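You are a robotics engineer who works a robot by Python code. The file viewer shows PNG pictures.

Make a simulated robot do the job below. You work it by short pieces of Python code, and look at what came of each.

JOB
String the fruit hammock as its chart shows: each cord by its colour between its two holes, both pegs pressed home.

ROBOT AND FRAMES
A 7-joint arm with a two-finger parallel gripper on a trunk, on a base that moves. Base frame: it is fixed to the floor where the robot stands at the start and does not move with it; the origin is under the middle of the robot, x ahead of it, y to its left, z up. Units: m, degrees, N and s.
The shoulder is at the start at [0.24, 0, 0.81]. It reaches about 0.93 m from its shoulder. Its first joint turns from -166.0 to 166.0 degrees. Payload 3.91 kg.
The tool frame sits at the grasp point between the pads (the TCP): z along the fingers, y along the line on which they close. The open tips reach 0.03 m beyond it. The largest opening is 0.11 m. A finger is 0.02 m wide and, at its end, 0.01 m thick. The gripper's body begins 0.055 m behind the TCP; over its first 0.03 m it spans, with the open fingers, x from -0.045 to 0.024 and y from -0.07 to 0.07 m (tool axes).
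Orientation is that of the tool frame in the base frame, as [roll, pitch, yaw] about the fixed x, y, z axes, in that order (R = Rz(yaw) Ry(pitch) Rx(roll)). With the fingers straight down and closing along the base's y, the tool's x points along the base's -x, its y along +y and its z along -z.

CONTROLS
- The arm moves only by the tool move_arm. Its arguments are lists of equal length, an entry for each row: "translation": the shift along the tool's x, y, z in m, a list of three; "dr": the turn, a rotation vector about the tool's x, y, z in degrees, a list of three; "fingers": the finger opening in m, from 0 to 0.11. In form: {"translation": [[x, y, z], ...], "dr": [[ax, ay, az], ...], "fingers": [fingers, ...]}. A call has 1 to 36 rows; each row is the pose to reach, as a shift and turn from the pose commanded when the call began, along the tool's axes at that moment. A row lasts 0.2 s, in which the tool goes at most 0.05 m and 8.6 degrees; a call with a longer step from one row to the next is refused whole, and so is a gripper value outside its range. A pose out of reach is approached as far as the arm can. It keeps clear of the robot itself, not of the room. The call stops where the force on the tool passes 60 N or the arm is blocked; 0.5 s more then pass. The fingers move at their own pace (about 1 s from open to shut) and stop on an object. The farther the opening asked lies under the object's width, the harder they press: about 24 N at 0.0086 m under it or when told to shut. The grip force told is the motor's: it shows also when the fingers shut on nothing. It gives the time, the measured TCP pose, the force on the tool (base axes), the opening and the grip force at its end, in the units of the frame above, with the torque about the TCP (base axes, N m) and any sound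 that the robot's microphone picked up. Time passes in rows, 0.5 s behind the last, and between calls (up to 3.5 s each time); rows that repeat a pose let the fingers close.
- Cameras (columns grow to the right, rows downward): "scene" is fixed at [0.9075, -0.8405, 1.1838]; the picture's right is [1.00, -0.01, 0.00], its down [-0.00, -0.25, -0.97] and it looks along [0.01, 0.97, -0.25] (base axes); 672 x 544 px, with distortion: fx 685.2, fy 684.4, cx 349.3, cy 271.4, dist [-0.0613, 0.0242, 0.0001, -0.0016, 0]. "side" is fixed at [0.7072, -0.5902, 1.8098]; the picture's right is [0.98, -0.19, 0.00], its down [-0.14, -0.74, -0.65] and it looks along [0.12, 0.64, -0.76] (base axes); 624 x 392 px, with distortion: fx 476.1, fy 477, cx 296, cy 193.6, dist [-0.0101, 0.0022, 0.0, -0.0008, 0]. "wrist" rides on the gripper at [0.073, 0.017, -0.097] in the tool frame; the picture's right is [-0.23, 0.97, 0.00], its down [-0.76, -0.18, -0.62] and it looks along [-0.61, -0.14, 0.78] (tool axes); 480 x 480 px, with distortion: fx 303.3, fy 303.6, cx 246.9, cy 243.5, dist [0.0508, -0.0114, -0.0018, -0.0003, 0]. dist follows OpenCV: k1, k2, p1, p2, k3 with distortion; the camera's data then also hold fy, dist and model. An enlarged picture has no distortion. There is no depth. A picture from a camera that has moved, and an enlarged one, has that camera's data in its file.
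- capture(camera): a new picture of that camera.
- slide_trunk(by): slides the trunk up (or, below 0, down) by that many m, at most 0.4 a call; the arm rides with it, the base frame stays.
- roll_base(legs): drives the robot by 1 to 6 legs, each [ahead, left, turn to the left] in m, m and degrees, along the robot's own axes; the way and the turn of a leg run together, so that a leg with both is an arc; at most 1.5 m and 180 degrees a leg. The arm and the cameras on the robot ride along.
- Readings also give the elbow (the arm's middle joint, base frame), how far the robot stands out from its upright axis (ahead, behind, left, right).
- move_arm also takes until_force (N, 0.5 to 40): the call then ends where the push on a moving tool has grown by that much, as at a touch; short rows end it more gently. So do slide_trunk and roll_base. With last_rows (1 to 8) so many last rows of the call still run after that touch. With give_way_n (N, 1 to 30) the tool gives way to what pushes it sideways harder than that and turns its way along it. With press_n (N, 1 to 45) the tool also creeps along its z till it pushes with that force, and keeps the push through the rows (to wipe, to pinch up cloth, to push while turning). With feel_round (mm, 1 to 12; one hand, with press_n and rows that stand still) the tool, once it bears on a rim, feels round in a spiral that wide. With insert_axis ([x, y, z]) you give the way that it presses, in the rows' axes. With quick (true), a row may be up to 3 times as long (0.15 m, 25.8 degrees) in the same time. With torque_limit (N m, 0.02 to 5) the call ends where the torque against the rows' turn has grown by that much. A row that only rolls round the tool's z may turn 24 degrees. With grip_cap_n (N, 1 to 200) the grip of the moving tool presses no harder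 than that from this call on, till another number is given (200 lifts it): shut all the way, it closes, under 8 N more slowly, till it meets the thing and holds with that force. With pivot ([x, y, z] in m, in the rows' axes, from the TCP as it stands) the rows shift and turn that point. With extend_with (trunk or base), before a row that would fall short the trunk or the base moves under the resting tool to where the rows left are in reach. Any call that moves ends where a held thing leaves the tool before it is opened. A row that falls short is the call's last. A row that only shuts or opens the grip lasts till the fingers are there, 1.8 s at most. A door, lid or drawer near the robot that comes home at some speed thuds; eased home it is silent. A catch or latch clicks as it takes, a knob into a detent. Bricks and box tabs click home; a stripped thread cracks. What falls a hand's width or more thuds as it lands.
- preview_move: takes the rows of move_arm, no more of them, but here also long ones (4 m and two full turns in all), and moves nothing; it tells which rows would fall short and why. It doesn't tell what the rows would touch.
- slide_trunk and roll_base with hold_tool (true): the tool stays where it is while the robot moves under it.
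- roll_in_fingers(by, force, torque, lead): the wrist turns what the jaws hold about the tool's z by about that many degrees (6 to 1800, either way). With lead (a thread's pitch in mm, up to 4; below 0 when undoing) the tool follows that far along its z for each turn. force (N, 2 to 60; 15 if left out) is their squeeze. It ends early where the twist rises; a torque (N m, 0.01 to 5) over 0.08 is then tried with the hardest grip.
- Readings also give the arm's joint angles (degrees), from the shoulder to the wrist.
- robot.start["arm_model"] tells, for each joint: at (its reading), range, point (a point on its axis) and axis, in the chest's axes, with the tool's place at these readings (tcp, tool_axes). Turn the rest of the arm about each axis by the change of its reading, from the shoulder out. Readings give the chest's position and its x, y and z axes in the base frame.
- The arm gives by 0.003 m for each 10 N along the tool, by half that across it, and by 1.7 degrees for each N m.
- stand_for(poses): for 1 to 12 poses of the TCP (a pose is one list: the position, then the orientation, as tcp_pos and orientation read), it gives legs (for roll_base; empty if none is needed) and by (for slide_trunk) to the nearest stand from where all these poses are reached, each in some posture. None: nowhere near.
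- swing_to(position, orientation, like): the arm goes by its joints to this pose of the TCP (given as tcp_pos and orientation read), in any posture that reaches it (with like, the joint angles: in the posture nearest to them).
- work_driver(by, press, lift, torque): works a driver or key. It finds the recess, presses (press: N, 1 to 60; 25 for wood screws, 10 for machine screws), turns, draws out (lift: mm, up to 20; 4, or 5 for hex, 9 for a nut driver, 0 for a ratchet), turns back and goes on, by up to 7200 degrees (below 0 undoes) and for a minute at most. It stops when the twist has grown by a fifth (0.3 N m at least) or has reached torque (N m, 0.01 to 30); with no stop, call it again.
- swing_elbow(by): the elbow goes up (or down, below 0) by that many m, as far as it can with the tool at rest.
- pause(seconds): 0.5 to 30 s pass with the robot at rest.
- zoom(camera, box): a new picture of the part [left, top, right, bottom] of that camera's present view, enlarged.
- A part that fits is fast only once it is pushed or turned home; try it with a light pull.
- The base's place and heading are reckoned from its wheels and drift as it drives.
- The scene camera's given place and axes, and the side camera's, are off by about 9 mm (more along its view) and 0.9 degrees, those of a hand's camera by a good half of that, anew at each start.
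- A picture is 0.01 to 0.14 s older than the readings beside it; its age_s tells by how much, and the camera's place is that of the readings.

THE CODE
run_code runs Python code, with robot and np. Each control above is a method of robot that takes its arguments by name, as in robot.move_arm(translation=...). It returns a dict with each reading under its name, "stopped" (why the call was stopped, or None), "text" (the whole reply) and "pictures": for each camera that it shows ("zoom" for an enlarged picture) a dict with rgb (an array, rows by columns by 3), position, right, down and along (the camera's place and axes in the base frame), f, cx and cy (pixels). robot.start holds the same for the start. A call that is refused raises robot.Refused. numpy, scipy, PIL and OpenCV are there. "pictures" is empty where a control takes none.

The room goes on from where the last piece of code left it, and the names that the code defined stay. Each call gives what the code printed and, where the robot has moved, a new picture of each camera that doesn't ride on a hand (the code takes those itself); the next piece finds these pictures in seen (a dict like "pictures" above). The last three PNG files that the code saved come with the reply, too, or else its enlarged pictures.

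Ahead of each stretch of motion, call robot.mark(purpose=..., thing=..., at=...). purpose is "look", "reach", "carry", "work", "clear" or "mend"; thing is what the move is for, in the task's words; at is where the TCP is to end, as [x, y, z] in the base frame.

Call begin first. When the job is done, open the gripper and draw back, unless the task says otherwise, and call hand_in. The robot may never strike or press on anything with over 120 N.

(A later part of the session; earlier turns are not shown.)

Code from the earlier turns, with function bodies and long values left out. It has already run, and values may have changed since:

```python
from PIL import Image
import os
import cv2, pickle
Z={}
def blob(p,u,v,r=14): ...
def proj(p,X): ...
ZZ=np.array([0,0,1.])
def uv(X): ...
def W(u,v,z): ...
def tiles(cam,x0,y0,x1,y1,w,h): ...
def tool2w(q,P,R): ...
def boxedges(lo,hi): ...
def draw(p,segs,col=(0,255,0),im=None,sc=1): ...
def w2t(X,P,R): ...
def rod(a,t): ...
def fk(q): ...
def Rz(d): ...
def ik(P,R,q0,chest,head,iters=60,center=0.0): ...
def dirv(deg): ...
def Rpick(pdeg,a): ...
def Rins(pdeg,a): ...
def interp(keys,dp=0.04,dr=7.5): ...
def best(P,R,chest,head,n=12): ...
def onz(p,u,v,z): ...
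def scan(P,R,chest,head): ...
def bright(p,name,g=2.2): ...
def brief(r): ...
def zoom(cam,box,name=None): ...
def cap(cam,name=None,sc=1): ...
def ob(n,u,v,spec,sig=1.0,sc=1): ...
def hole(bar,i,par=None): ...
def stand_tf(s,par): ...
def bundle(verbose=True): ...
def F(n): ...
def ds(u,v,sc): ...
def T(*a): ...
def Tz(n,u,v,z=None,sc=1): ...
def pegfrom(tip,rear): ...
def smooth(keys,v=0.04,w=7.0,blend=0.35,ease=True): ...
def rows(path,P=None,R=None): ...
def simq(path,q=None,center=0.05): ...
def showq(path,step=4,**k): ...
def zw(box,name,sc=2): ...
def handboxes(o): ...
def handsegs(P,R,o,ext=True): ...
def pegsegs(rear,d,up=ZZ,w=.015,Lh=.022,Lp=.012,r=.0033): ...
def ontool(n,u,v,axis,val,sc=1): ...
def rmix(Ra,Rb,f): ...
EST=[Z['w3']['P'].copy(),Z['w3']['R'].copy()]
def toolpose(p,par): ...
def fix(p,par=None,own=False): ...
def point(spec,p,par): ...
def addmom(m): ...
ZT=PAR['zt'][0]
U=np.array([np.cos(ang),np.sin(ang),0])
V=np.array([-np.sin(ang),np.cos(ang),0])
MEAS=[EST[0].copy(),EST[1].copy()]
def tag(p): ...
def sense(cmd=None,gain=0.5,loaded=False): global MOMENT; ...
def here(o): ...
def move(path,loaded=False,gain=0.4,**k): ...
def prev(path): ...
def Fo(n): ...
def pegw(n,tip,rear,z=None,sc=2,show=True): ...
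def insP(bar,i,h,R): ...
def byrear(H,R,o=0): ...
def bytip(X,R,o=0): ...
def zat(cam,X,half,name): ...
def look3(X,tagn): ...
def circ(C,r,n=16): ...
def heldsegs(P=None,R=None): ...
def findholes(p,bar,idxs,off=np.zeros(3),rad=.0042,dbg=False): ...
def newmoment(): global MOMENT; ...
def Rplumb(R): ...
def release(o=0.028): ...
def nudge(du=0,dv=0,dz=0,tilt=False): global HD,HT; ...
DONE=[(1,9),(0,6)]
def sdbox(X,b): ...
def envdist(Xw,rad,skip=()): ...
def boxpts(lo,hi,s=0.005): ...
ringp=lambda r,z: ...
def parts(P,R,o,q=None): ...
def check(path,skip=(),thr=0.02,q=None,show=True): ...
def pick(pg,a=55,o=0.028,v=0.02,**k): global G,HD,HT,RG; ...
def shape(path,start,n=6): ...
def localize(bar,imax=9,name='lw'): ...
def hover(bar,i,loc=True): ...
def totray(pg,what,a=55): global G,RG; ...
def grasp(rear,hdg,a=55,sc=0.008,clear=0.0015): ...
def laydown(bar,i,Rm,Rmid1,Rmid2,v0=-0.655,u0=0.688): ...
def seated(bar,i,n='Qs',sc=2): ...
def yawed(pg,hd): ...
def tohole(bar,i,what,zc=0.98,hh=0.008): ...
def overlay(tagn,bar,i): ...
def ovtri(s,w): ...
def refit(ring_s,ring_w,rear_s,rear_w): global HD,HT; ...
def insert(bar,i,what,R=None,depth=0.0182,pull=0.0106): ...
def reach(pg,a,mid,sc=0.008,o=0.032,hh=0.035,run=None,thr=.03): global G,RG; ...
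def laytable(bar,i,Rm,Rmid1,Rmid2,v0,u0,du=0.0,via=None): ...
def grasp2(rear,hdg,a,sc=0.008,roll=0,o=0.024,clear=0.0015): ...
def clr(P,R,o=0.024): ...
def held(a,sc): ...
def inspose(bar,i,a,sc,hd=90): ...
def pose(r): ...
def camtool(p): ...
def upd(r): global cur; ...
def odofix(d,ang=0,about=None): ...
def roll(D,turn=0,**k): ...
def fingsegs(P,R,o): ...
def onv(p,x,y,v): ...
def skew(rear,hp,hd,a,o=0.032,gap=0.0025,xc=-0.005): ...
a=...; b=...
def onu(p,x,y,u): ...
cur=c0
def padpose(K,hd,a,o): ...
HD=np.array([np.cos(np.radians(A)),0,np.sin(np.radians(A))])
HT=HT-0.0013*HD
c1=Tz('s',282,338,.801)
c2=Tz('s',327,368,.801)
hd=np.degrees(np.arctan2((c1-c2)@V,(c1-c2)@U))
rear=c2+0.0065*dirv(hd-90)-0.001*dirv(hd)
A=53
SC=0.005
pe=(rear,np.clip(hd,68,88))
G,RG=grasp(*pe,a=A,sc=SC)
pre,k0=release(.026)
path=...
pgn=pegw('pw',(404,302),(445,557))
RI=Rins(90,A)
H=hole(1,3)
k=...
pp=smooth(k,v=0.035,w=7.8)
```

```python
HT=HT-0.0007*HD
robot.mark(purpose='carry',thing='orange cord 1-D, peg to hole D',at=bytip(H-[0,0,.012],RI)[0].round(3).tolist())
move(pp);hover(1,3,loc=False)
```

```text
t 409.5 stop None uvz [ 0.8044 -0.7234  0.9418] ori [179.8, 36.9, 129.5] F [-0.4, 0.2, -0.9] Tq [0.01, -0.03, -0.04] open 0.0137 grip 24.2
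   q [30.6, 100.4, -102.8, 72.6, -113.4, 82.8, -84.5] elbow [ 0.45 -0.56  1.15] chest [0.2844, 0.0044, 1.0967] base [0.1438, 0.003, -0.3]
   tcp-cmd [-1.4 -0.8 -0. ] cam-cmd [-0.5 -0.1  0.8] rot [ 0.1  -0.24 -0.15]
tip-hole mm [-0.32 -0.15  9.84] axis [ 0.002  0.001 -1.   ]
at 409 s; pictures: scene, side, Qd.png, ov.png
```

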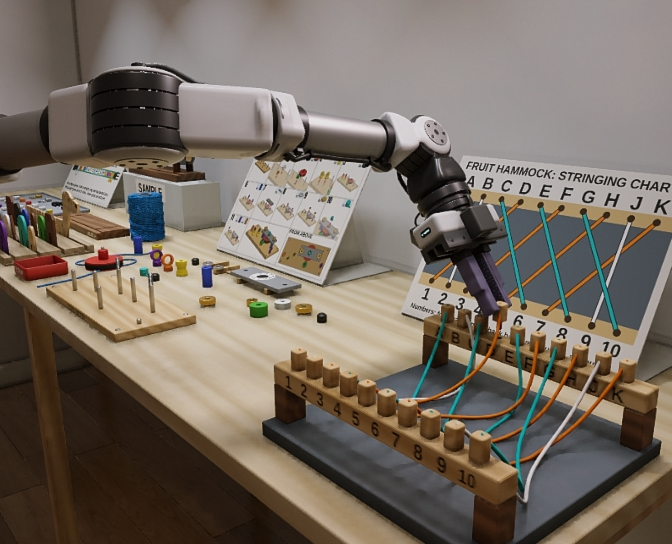

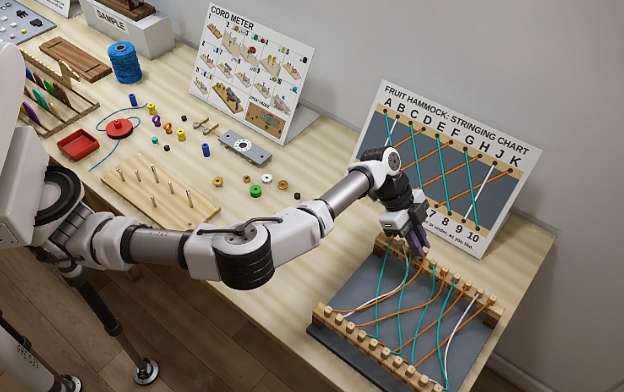

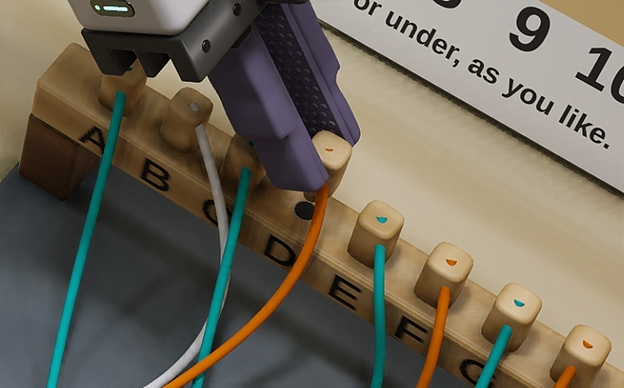

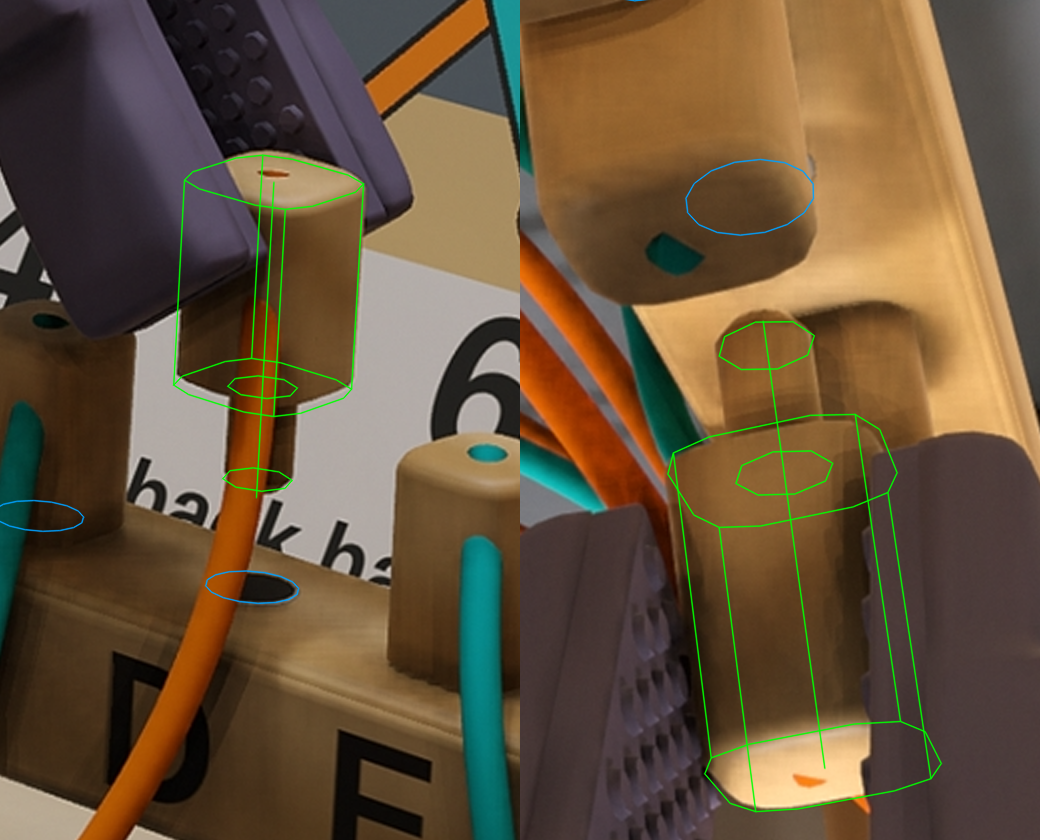

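```python
nudge(-0.2,-0.5,0.6)
r=insert(1,3,'orange cord 1-D, peg into D')
```

```text
rows 1 close: finger-peg1_3 -1mm@0, finger-barB 3mm@0, finger-peg1_5 15mm@0, finger-peg1_2 19mm@0
  q end [  30.   98. -104.   72. -115.   82.  -84.] min margins [134.  26.  43.  70.  49.  33.  88.] max err 0.0 max step 0 elbow end [ 0.45 -0.57  1.14]
t 412.2 stop None uvz [ 0.8058 -0.7218  0.9188] ori [179.8, 36.6, 129.6] F [0.4, 0.4, -4.1] Tq [0.05, 0.07, 0.02] open 0.0137 grip 23.5
   q [30.2, 98.8, -104.1, 72.4, -114.3, 81.5, -83.5] elbow [ 0.45 -0.57  1.14] chest [0.2847, 0.0044, 1.0965] base [0.1438, 0.003, -0.3]
    heard snap
   >> mean force: [0.13, -0.18, -3.19] | heard: snap
   tcp-cmd [-0.2  0.4 -2.1] cam-cmd [-0.4  0.3 -0.5] rot [ 0.4  -0.12 -0.01]
tip-hole mm [ -0.2    0.69 -12.06] F [-0.  -0.2 -3.2]
at 412 s; pictures: scene, side, Qs.png
```

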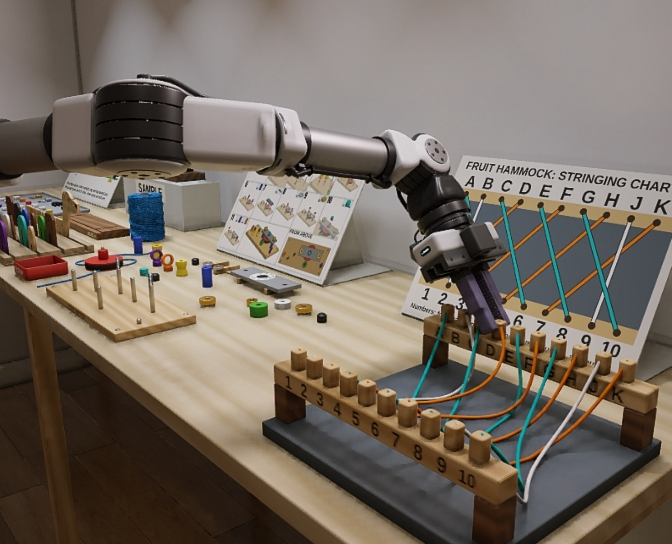

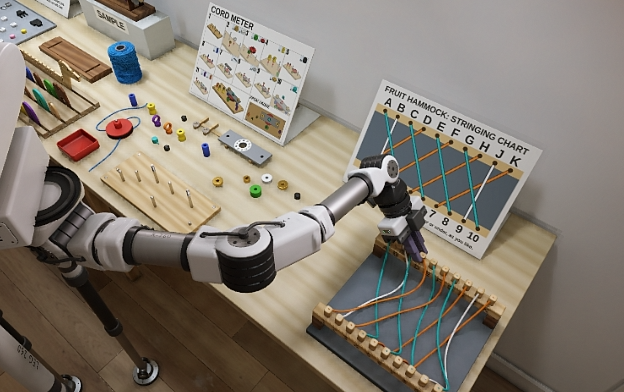

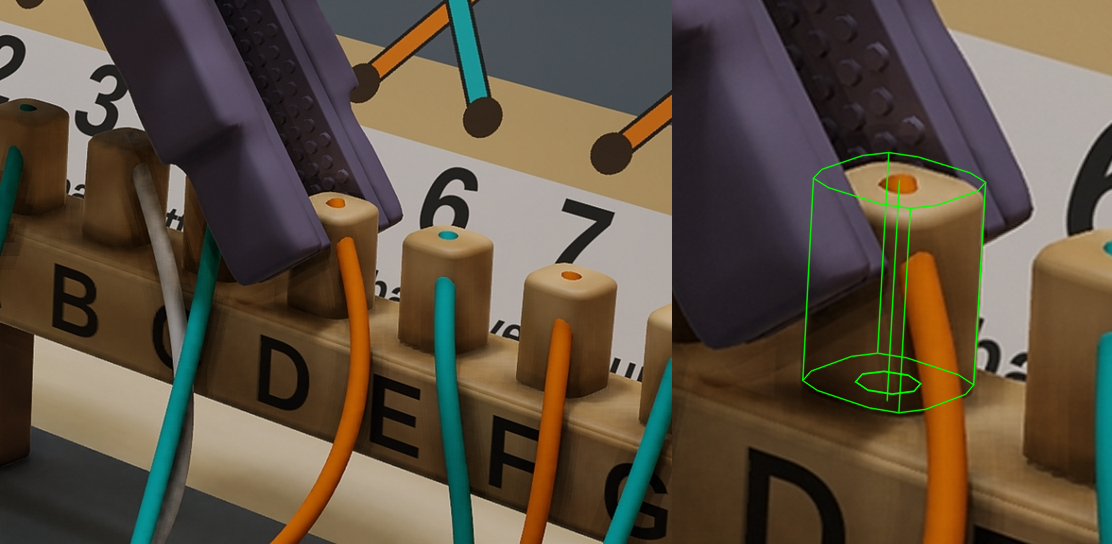

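```python
pre,k0=release(.026)
Pend=W(.66,-.56,1.10)
path=smooth([k0,(EST[0]+[0,0,.075]+.008*V,EST[1],.028),(Pend,Rpick(80,-25),.07)],v=0.042,w=7.8);check(path,thr=.04)
robot.mark(purpose='clear',thing='fruit hammock',at=Pend.round(3).tolist())
move(pre+path)
zoom('side',[300,220,520,392],'f1');zoom('scene',[265,325,535,515],'f2');zoom('scene',[410,285,672,420],'f3')
```

```text
rows 9 close: finger-peg1_4 8mm@0, finger-peg1_3 10mm@0, finger-peg1_5 24mm@0, finger-barB 25mm@0, finger-peg1_2 31mm@0
  q end [ 51. 115. -79. 107. -85. 104. -64.] min margins [113.   9.  44.  40.  50.  11.  86.] max err 0.0 max step 7.0 elbow end [ 0.33 -0.57  1.25]
t 415.9 stop None uvz [ 0.6582 -0.5582  1.0996] ori [179.7, 25.2, 119.6] F [-0.3, 0.4, 0.4] Tq [-0.01, -0.01, 0.01] open 0.0704 grip 0.1
   q [51.2, 115.4, -79.0, 107.9, -85.0, 103.7, -63.3] elbow [ 0.33 -0.56  1.26] chest [0.2854, 0.0053, 1.0981] base [0.1438, 0.003, -0.3]
   tcp-cmd [-1.8  1.8 -0.4] cam-cmd [-1.  2. -1.] rot [-0.26 -0.22 -0.03]
at 416 s; pictures: scene, side, f1.png, f2.png, f3.png
```

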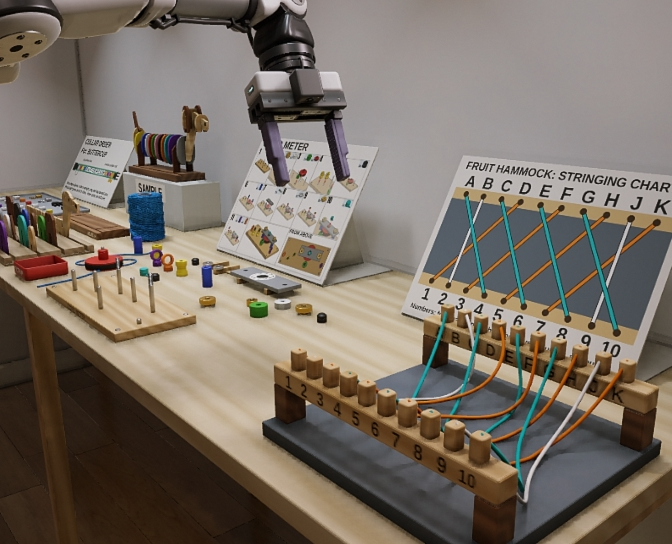

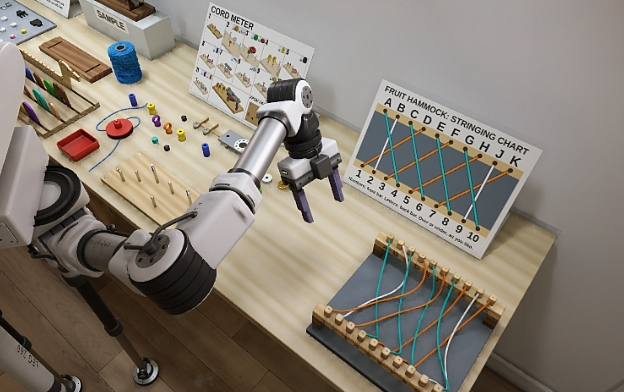

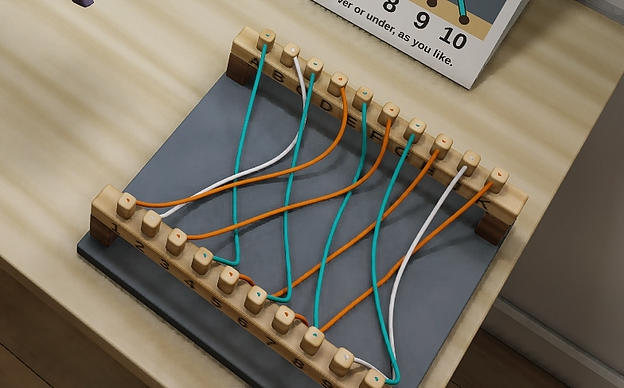

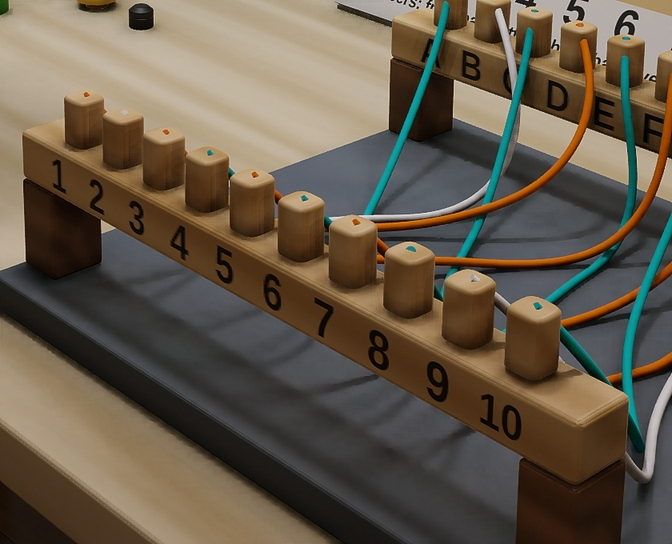

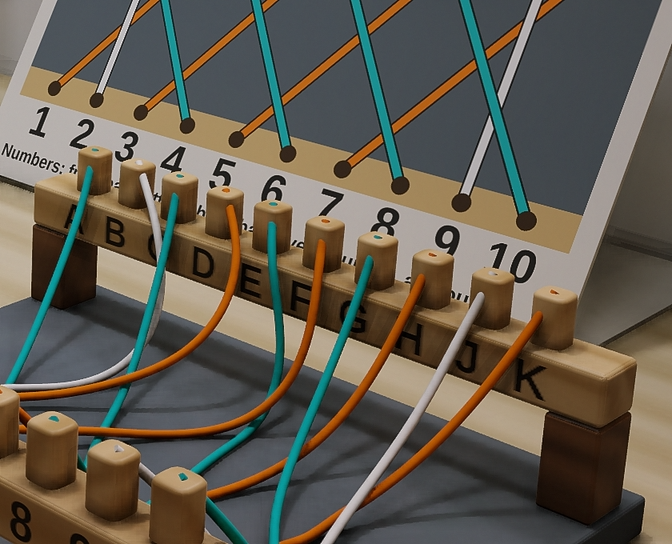

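```python
tl=[]
for bar in (0,1):
    row=[]
    for i in range(10):
        im=seated(bar,i);h,w=im.shape[:2];row.append(cv2.resize(im[90:470,w//2-135:w//2+135],(216,304),interpolation=cv2.INTER_AREA))
    tl+= [np.hstack(row[:5]),np.hstack(row[5:])]
zoom('side',[340,75,550,265],'chart')
Image.fromarray(np.vstack(tl)).save('seat.png')
a=np.asarray(robot.start['pictures']['side']['rgb']);b=np.asarray(robot.capture(camera='side')['pictures']['side']['rgb'])
Image.fromarray(np.vstack([a,b])).resize((936,1176),Image.BICUBIC).save('cmp.png')
```

```text
Traceback (most recent call last):
  File "code189", line 5, in <module>
    im=seated(bar,i);h,w=im.shape[:2];row.append(cv2.resize(im[90:470,w//2-135:w//2+135],(216,304),interpolation=cv2.INTER_AREA))
                                                 ~~~~~~~~~~^^^^^^^^^^^^^^^^^^^^^^^^^^^^^^^^^^^^^^^^^^^^^^^^^^^^^^^^^^^^^^^^^^^^^
cv2.error: OpenCV(4.12.0) /io/opencv/modules/imgproc/src/resize.cpp:4208: error: (-215:Assertion failed) !ssize.empty() in function 'resize'
at 416 s; pictures: none, as the robot has not moved
```

```python
def tile(bar,i):
    H=hole(bar,i);zat('scene',H+[0,0,.01],30,'tmp');p=F('tmp')
    im=draw(p,pegsegs(H+[0,0,.022],-ZZ,up=U,r=.0035));c=proj(p,H+[0,0,.011])[0]
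    return cv2.resize(cv2.getRectSubPix(im,(270,380),(float(c[0]),float(c[1]))),(216,304),interpolation=cv2.INTER_AREA)
tl=[]
for bar in (0,1):
    row=[tile(bar,i) for i in range(10)];tl+=[np.hstack(row[:5]),np.hstack(row[5:])]
os.remove('tmp.png')
zoom('side',[340,75,550,265],'chart')
Image.fromarray(np.vstack(tl)).save('seat.png')
a=np.asarray(robot.start['pictures']['side']['rgb']);b=np.asarray(robot.capture(camera='side')['pictures']['side']['rgb'])
Image.fromarray(np.vstack([a,b])).resize((936,1176),Image.BICUBIC).save('cmp.png')
```

```text
at 416 s; pictures: chart.png, seat.png, cmp.png
```

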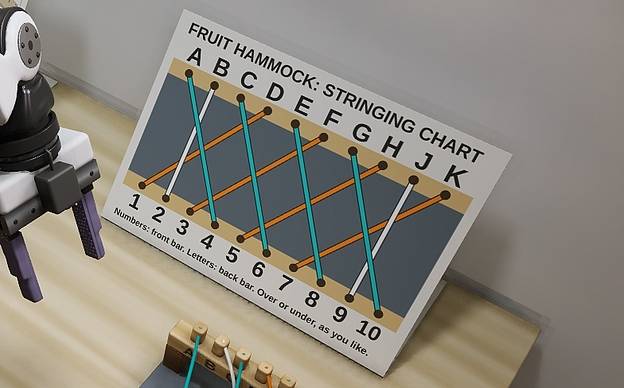

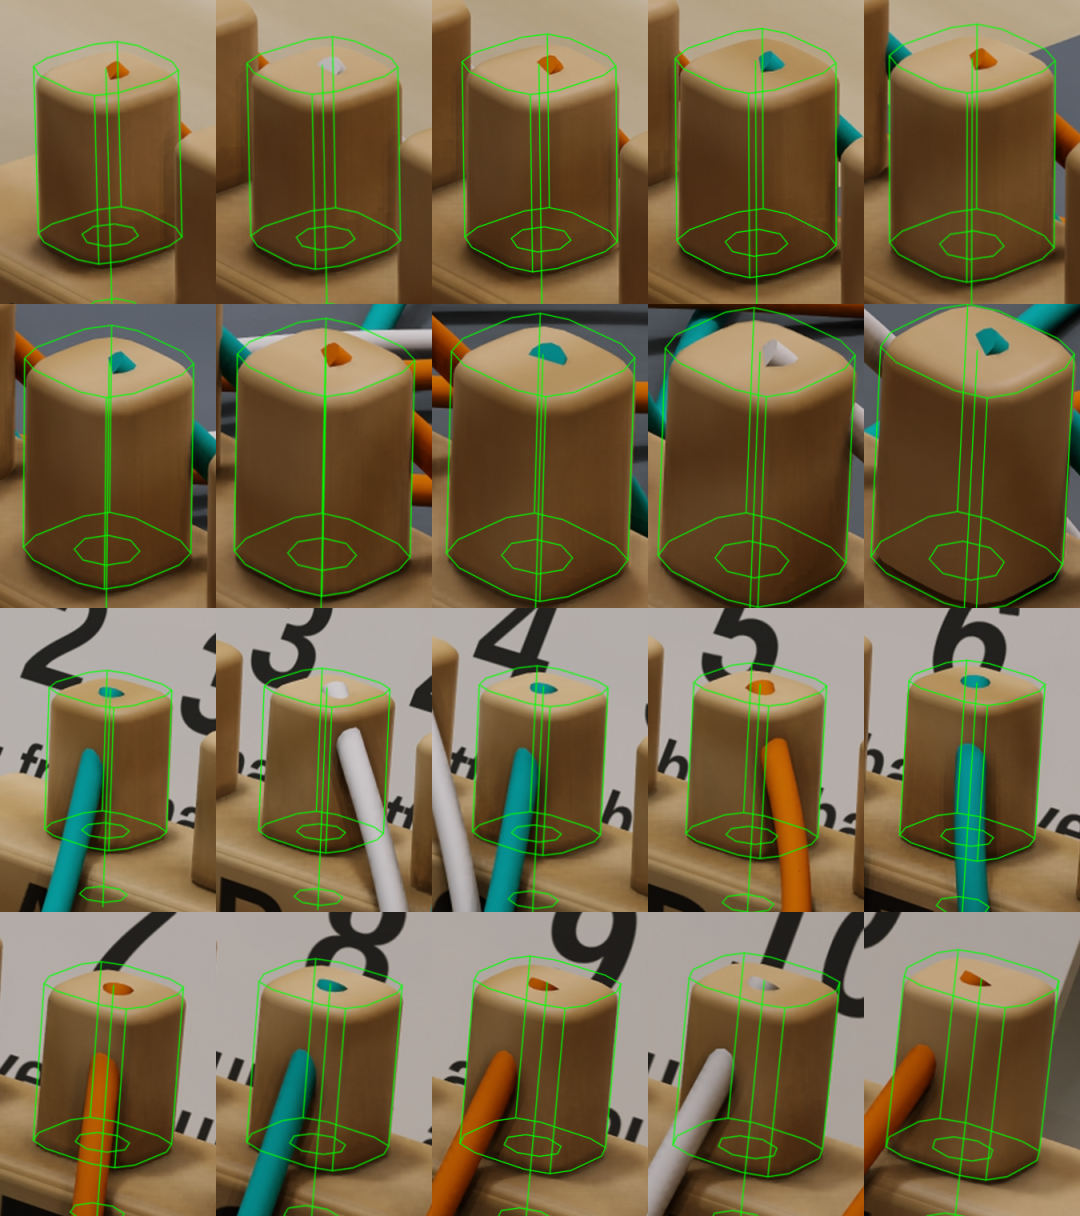

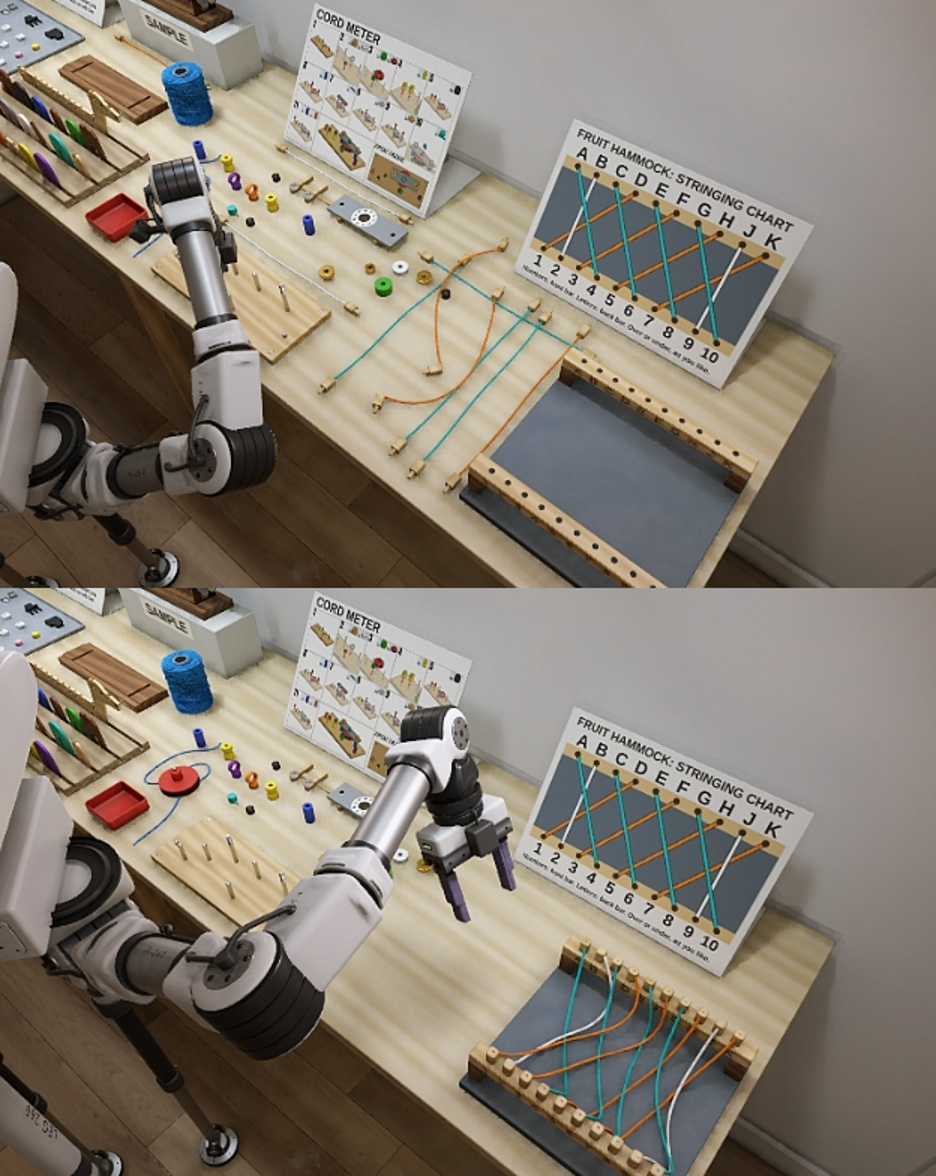

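```python
H=hole(0,9)
zat('scene',(H+hole(0,8))/2+[0,0,.008],48,'p10')
p=F('p10');im=draw(p,pegsegs(H+[0,0,.022],-ZZ,up=U,w=.0146,Lp=.002)+pegsegs(hole(0,8)+[0,0,.022],-ZZ,up=U,w=.0146,Lp=.002),sc=2);Image.fromarray(im).save('p10o.png')
Image.fromarray(np.asarray(Z['p10']['rgb'])).resize((1344,1088),Image.BICUBIC).save('p10.png')
zat('side',H+[0,0,.008],26,'p10s')
```

```text
at 416 s; pictures: p10o.png, p10.png, p10s.png
```

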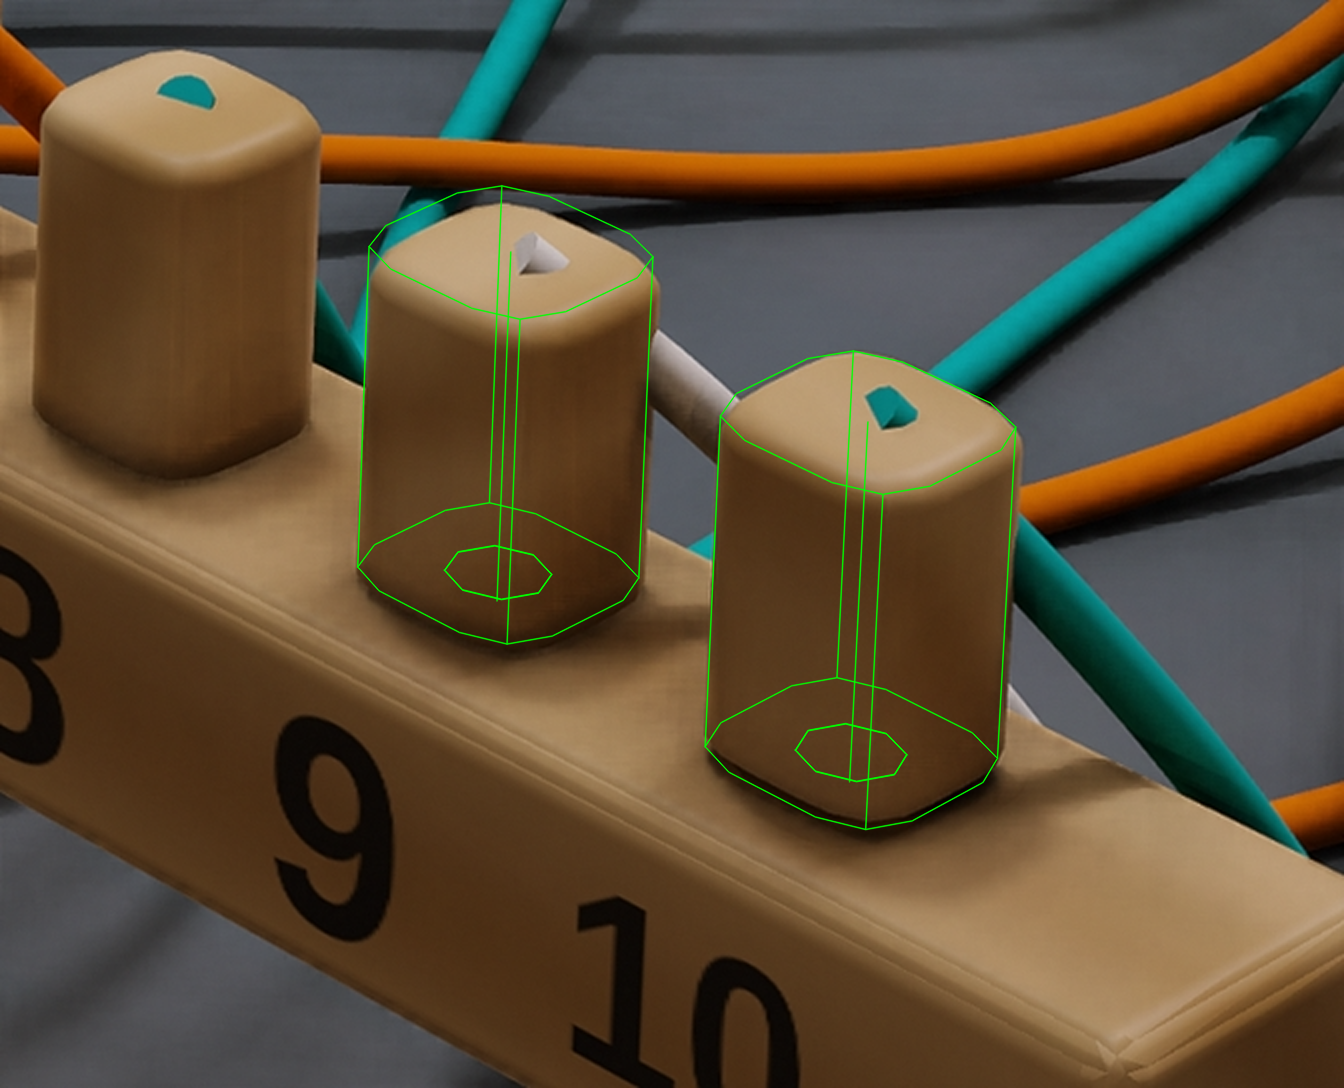

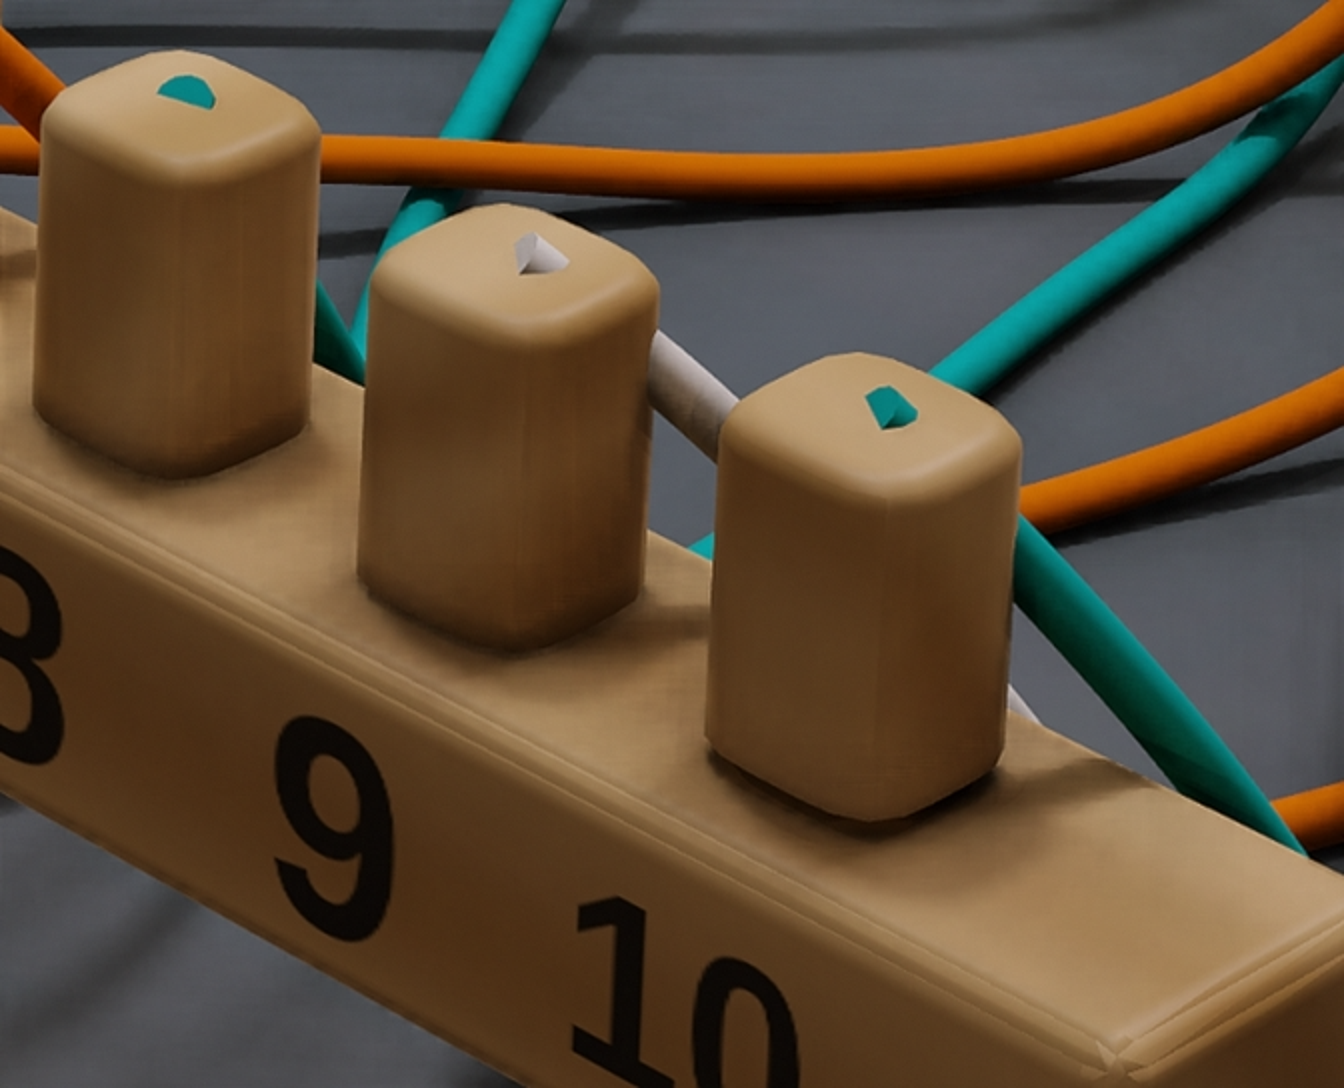

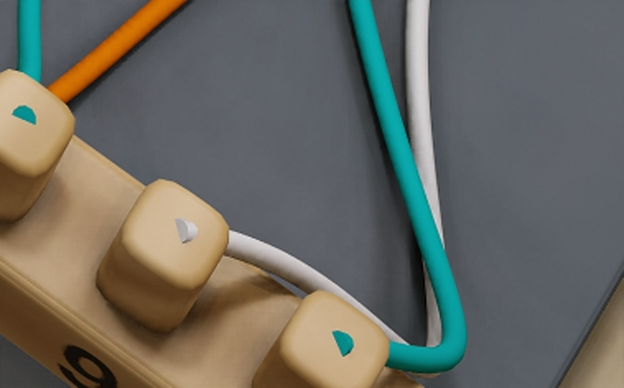

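```python
DONE.remove((0,9))
A=70;SC=0.014
HD=np.array([np.cos(np.radians(A)),0,np.sin(np.radians(A))]);HT=held(A,SC);HT[1]=0.0003;RI=Rins(90,A)
H=hole(0,9);G=bytip(H+[0,0,-.0114],RI)[0]
path=smooth([here(.07),(W(.58,-.86,1.04),rmix(EST[1],RI,.9),.034),(G+[0,0,.075],RI,.032),(G+[0,0,.032],RI,.032)],v=.04)
check(path+[(G,RI,.032),(G,RI,0)],thr=.04);prev(path+[(G,RI,.032),(G-[0,0,.008],RI,.032)])
```

```text
rows 14 close: finger-peg0_9 1mm@13, finger-barF 2mm@13, finger-postF2 23mm@13, finger-peg0_8 27mm@13
  q end [  58.   94.  -93.   65. -102.   78. -121.] min margins [103.  10.  54.  40.  61.  12.  49.] max err 0.0 max step 7.0 elbow end [ 0.28 -0.6   1.12]
14 every row is in reach
at 416 s; pictures: scene, side
```

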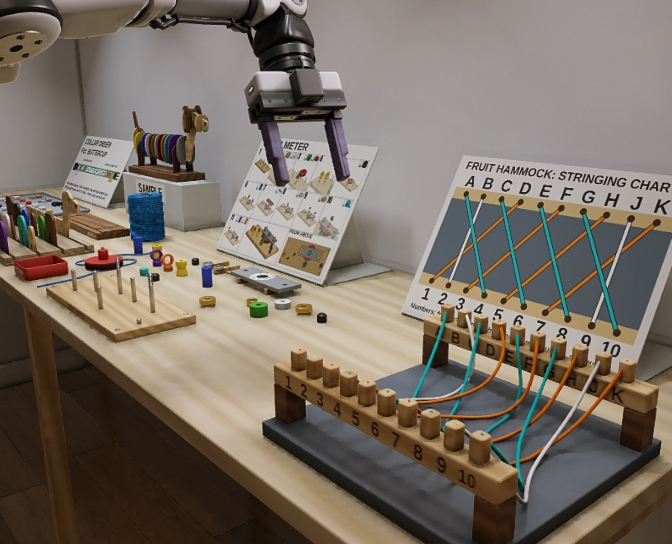

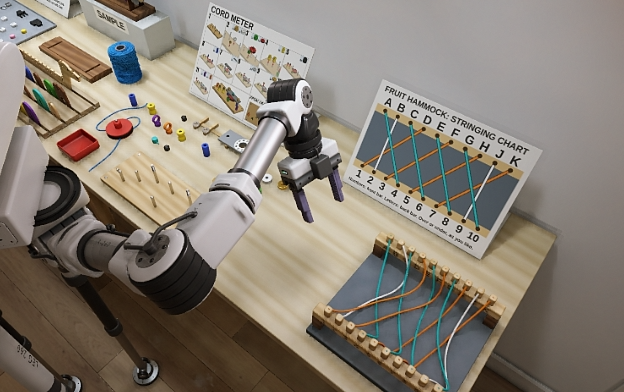

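```python
A=80;RI=Rins(90,A);HD=RI.T@(-ZZ)
G=H+[0,0,.0085]-0.001*V-0.03*RI[:,2];HT=RI.T@(H-[0,0,.0114]-G);print(HT)
path=smooth([here(.07),(W(.58,-.86,1.04),rmix(EST[1],RI,.9),.034),(G+[0,0,.075],RI,.032),(G+[0,0,.026],RI,.032)],v=.04)
check(path+[(G,RI,.032),(G,RI,0)],thr=.04)
t=robot.preview_move(**rows(path+[(G,RI,.032),(G-[0,0,.008],RI,.032)],*EST))['text'];print(t)
if 'every row' in t:
    robot.mark(purpose='mend',thing='teal cord 10-G, peg in 10 not fully home',at=G.round(3).tolist())
    move(path,gain=.7)
    zat('scene',H+[0,0,.025],70,'Qs');zw([165,110,335,280],'Qw')
    ps=pegsegs(H+[0,0,.0231],-ZZ,up=U,w=.0146,Lp=.002)+pegsegs(hole(0,8)+[0,0,.022],-ZZ,up=U,w=.0146,Lp=.002)
    Image.fromarray(draw(F('Qw'),ps,sc=2)).save('Qw.png');Image.fromarray(draw(F('Qs'),ps+fingsegs(*MEAS,cur['opening']),sc=2)).save('Qs.png')
```

```text
[4.44040649e-03 3.26096149e-17 4.94240261e-02]
rows 14 close: finger-barF 6mm@13, finger-peg0_9 9mm@13, finger-postF2 25mm@13, finger-peg0_8 36mm@13
  q end [  51.   93.  -92.   49.  -94.   84. -132.] min margins [104.  10.  55.  40.  70.  12.  38.] max err 0.0 max step 10.0 elbow end [ 0.32 -0.6   1.12]
every row is in reach
t 418.7 stop None uvz [ 0.5669 -0.907   0.9496] ori [-179.8, 9.8, 129.8] F [-0.5, -0.4, 0.5] Tq [-0.02, 0.02, 0.01] open 0.0325 grip 0.0
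   q [50.6, 95.0, -89.7, 47.2, -93.8, 87.1, -133.1] elbow [ 0.33 -0.6   1.13] chest [0.285, 0.0046, 1.0946] base [0.1438, 0.003, -0.3]
   tcp-cmd [ 0.7 -1.   0.2] cam-cmd [ 1.9 -1.6 -0.8] rot [0.23 0.19 0.02]
at 419 s; pictures: scene, side, Qw.png, Qs.png
```

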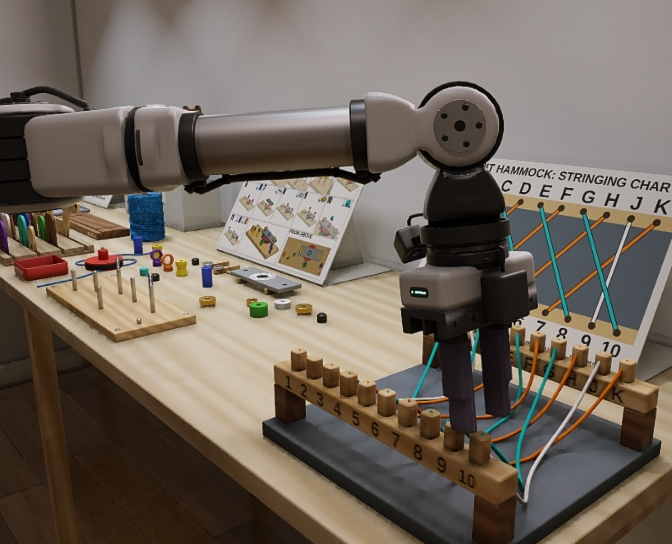

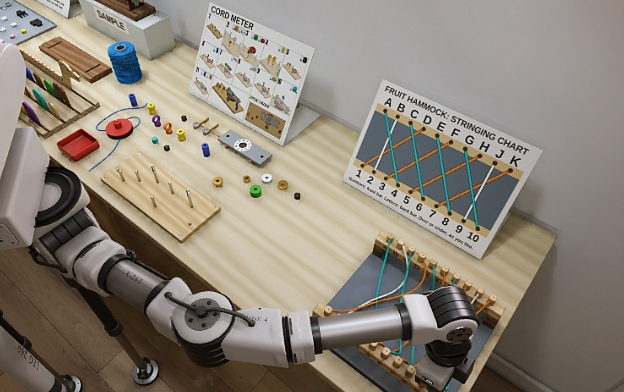

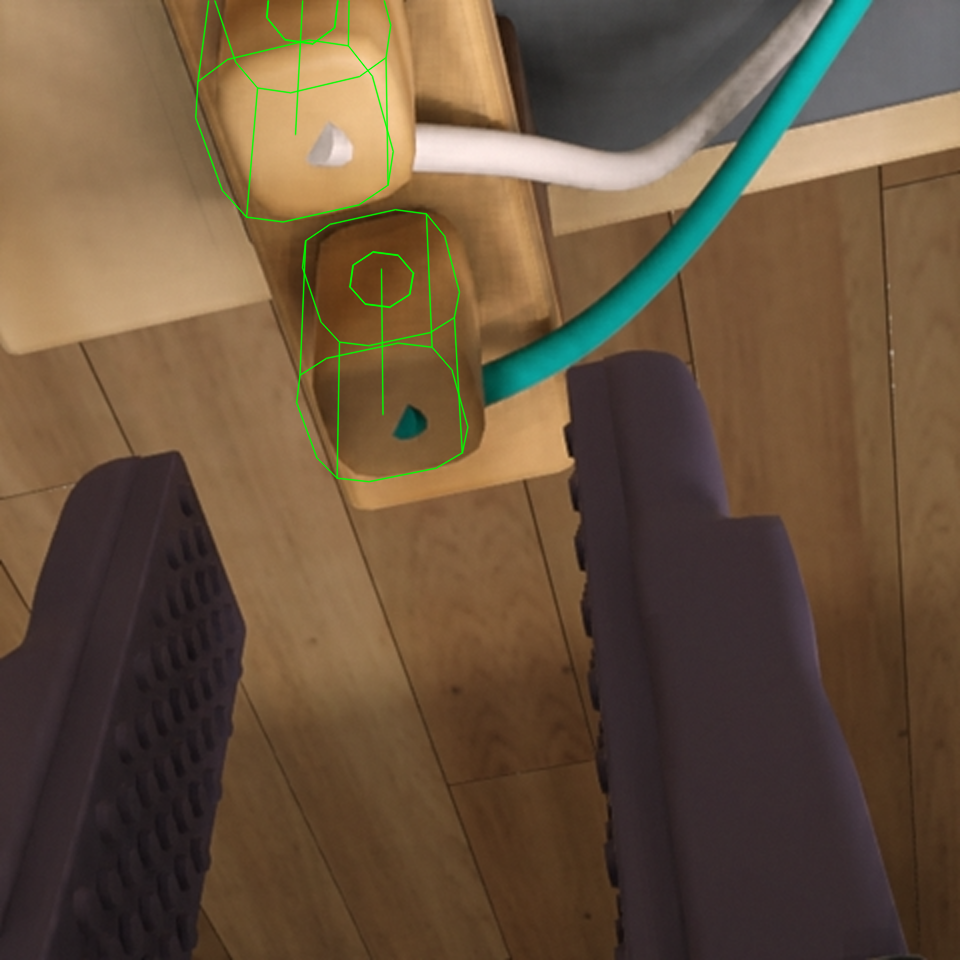

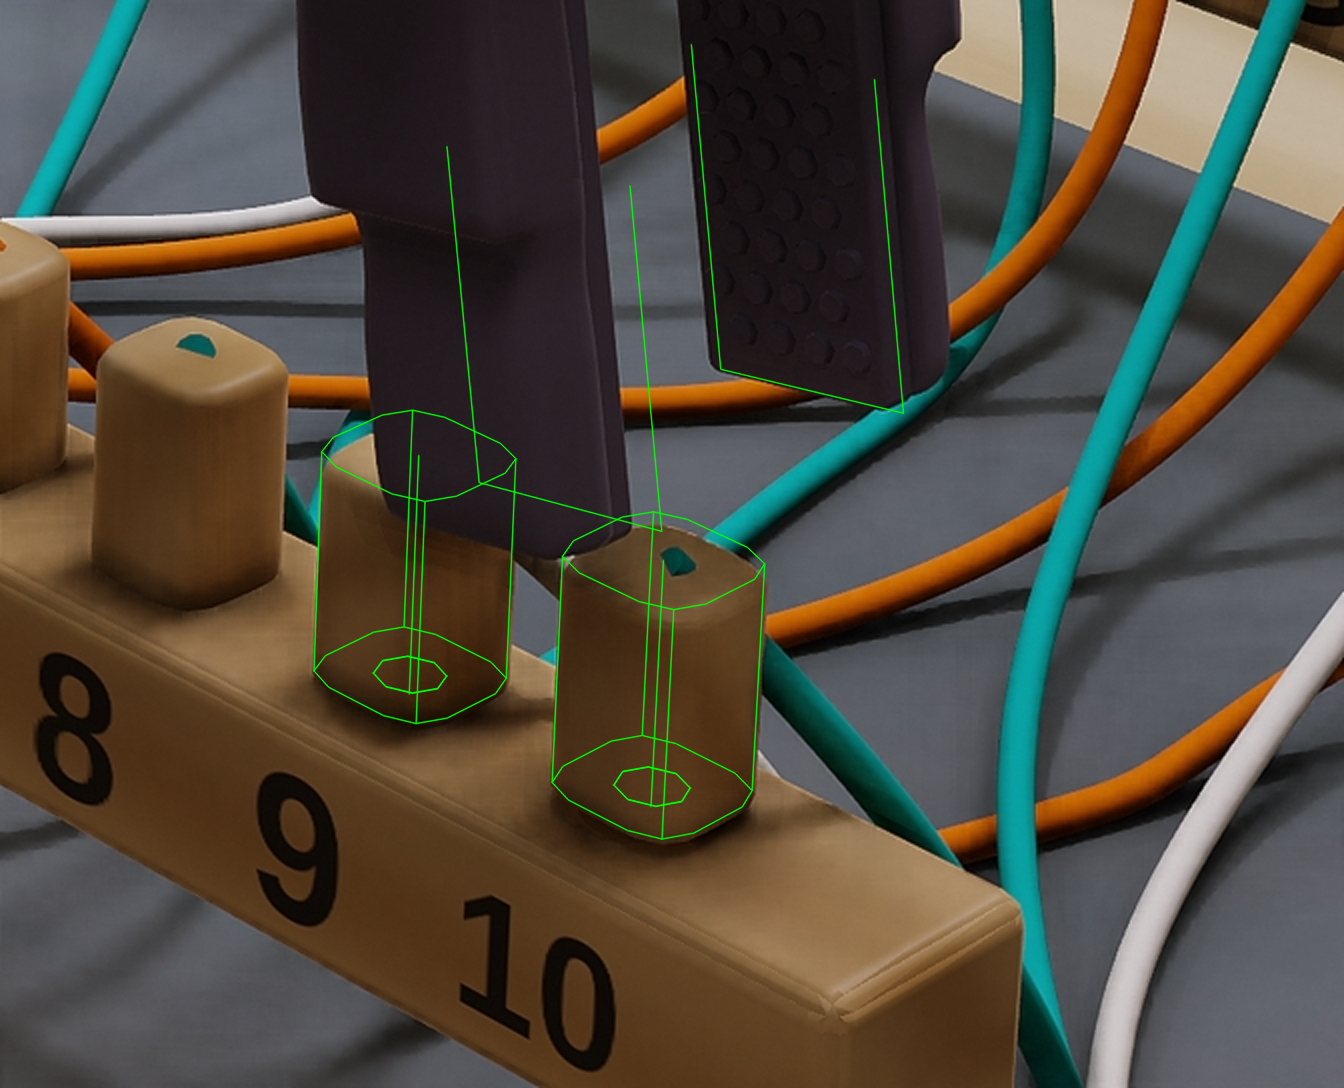

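```python
odofix(-0.0015*U+0.0004*V)
path=smooth([here(.03),(G+[0,0,.012],RI,.028),(G,RI,.028)],v=.014)+[(G,RI,.028),(G,RI,0.0)]
move(path,gain=.3,loaded=True)
zat('scene',H+[0,0,.012],48,'a1')
path=[(G+[0,0,h],RI,0) for h in (.002,.004,.008,.012,.016)]
r=move(path,until_force=6,loaded=True)
zat('scene',H+[0,0,.012],48,'a2')
print(uv(MEAS[0]+MEAS[1]@HT-H)*1e3)
```

```text
t 420.4 stop None uvz [ 0.5653 -0.9074  0.9233] ori [179.9, 9.9, 129.8] F [-0.2, 0.4, -0.2] Tq [-0.03, 0.02, -0.04] open 0.0138 grip 24.3
   q [51.2, 93.1, -90.6, 48.6, -94.7, 84.9, -132.2] elbow [ 0.33 -0.6   1.11] chest [0.2849, 0.0046, 1.0946] base [0.1438, 0.003, -0.3]
   >> mean force: [-0.3, -0.22, 0.27]
   tcp-cmd [-1.  -1.4 -0.1] cam-cmd [-0.9  0.9  0.7] rot [ 0.07 -0.07  0.04]
t 421.6 stop stopped in row 4: the force on the tool changed by as much as was asked; the commanded pose now lies on the row's line, as far along as the tool got uvz [ 0.5646 -0.9068  0.925 ] ori [179.9, 9.9, 129.8] F [-0.6, 1.3, 1.9] Tq [-0.01, 0.06, -0.02] open 0.0138 grip 24.5
   q [51.2, 93.3, -90.6, 48.7, -94.6, 85.0, -132.2] elbow [ 0.33 -0.6   1.12] chest [0.2848, 0.0047, 1.0948] base [0.1438, 0.003, -0.3]
   >> stopped in row 4: the force on the tool changed by as much as was asked; the commanded pose now lies on the row's line, as far along as the tool got
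[-0.650702    0.03781387 -9.08864071]
at 422 s; pictures: scene, side, a1.png, a2.png
```

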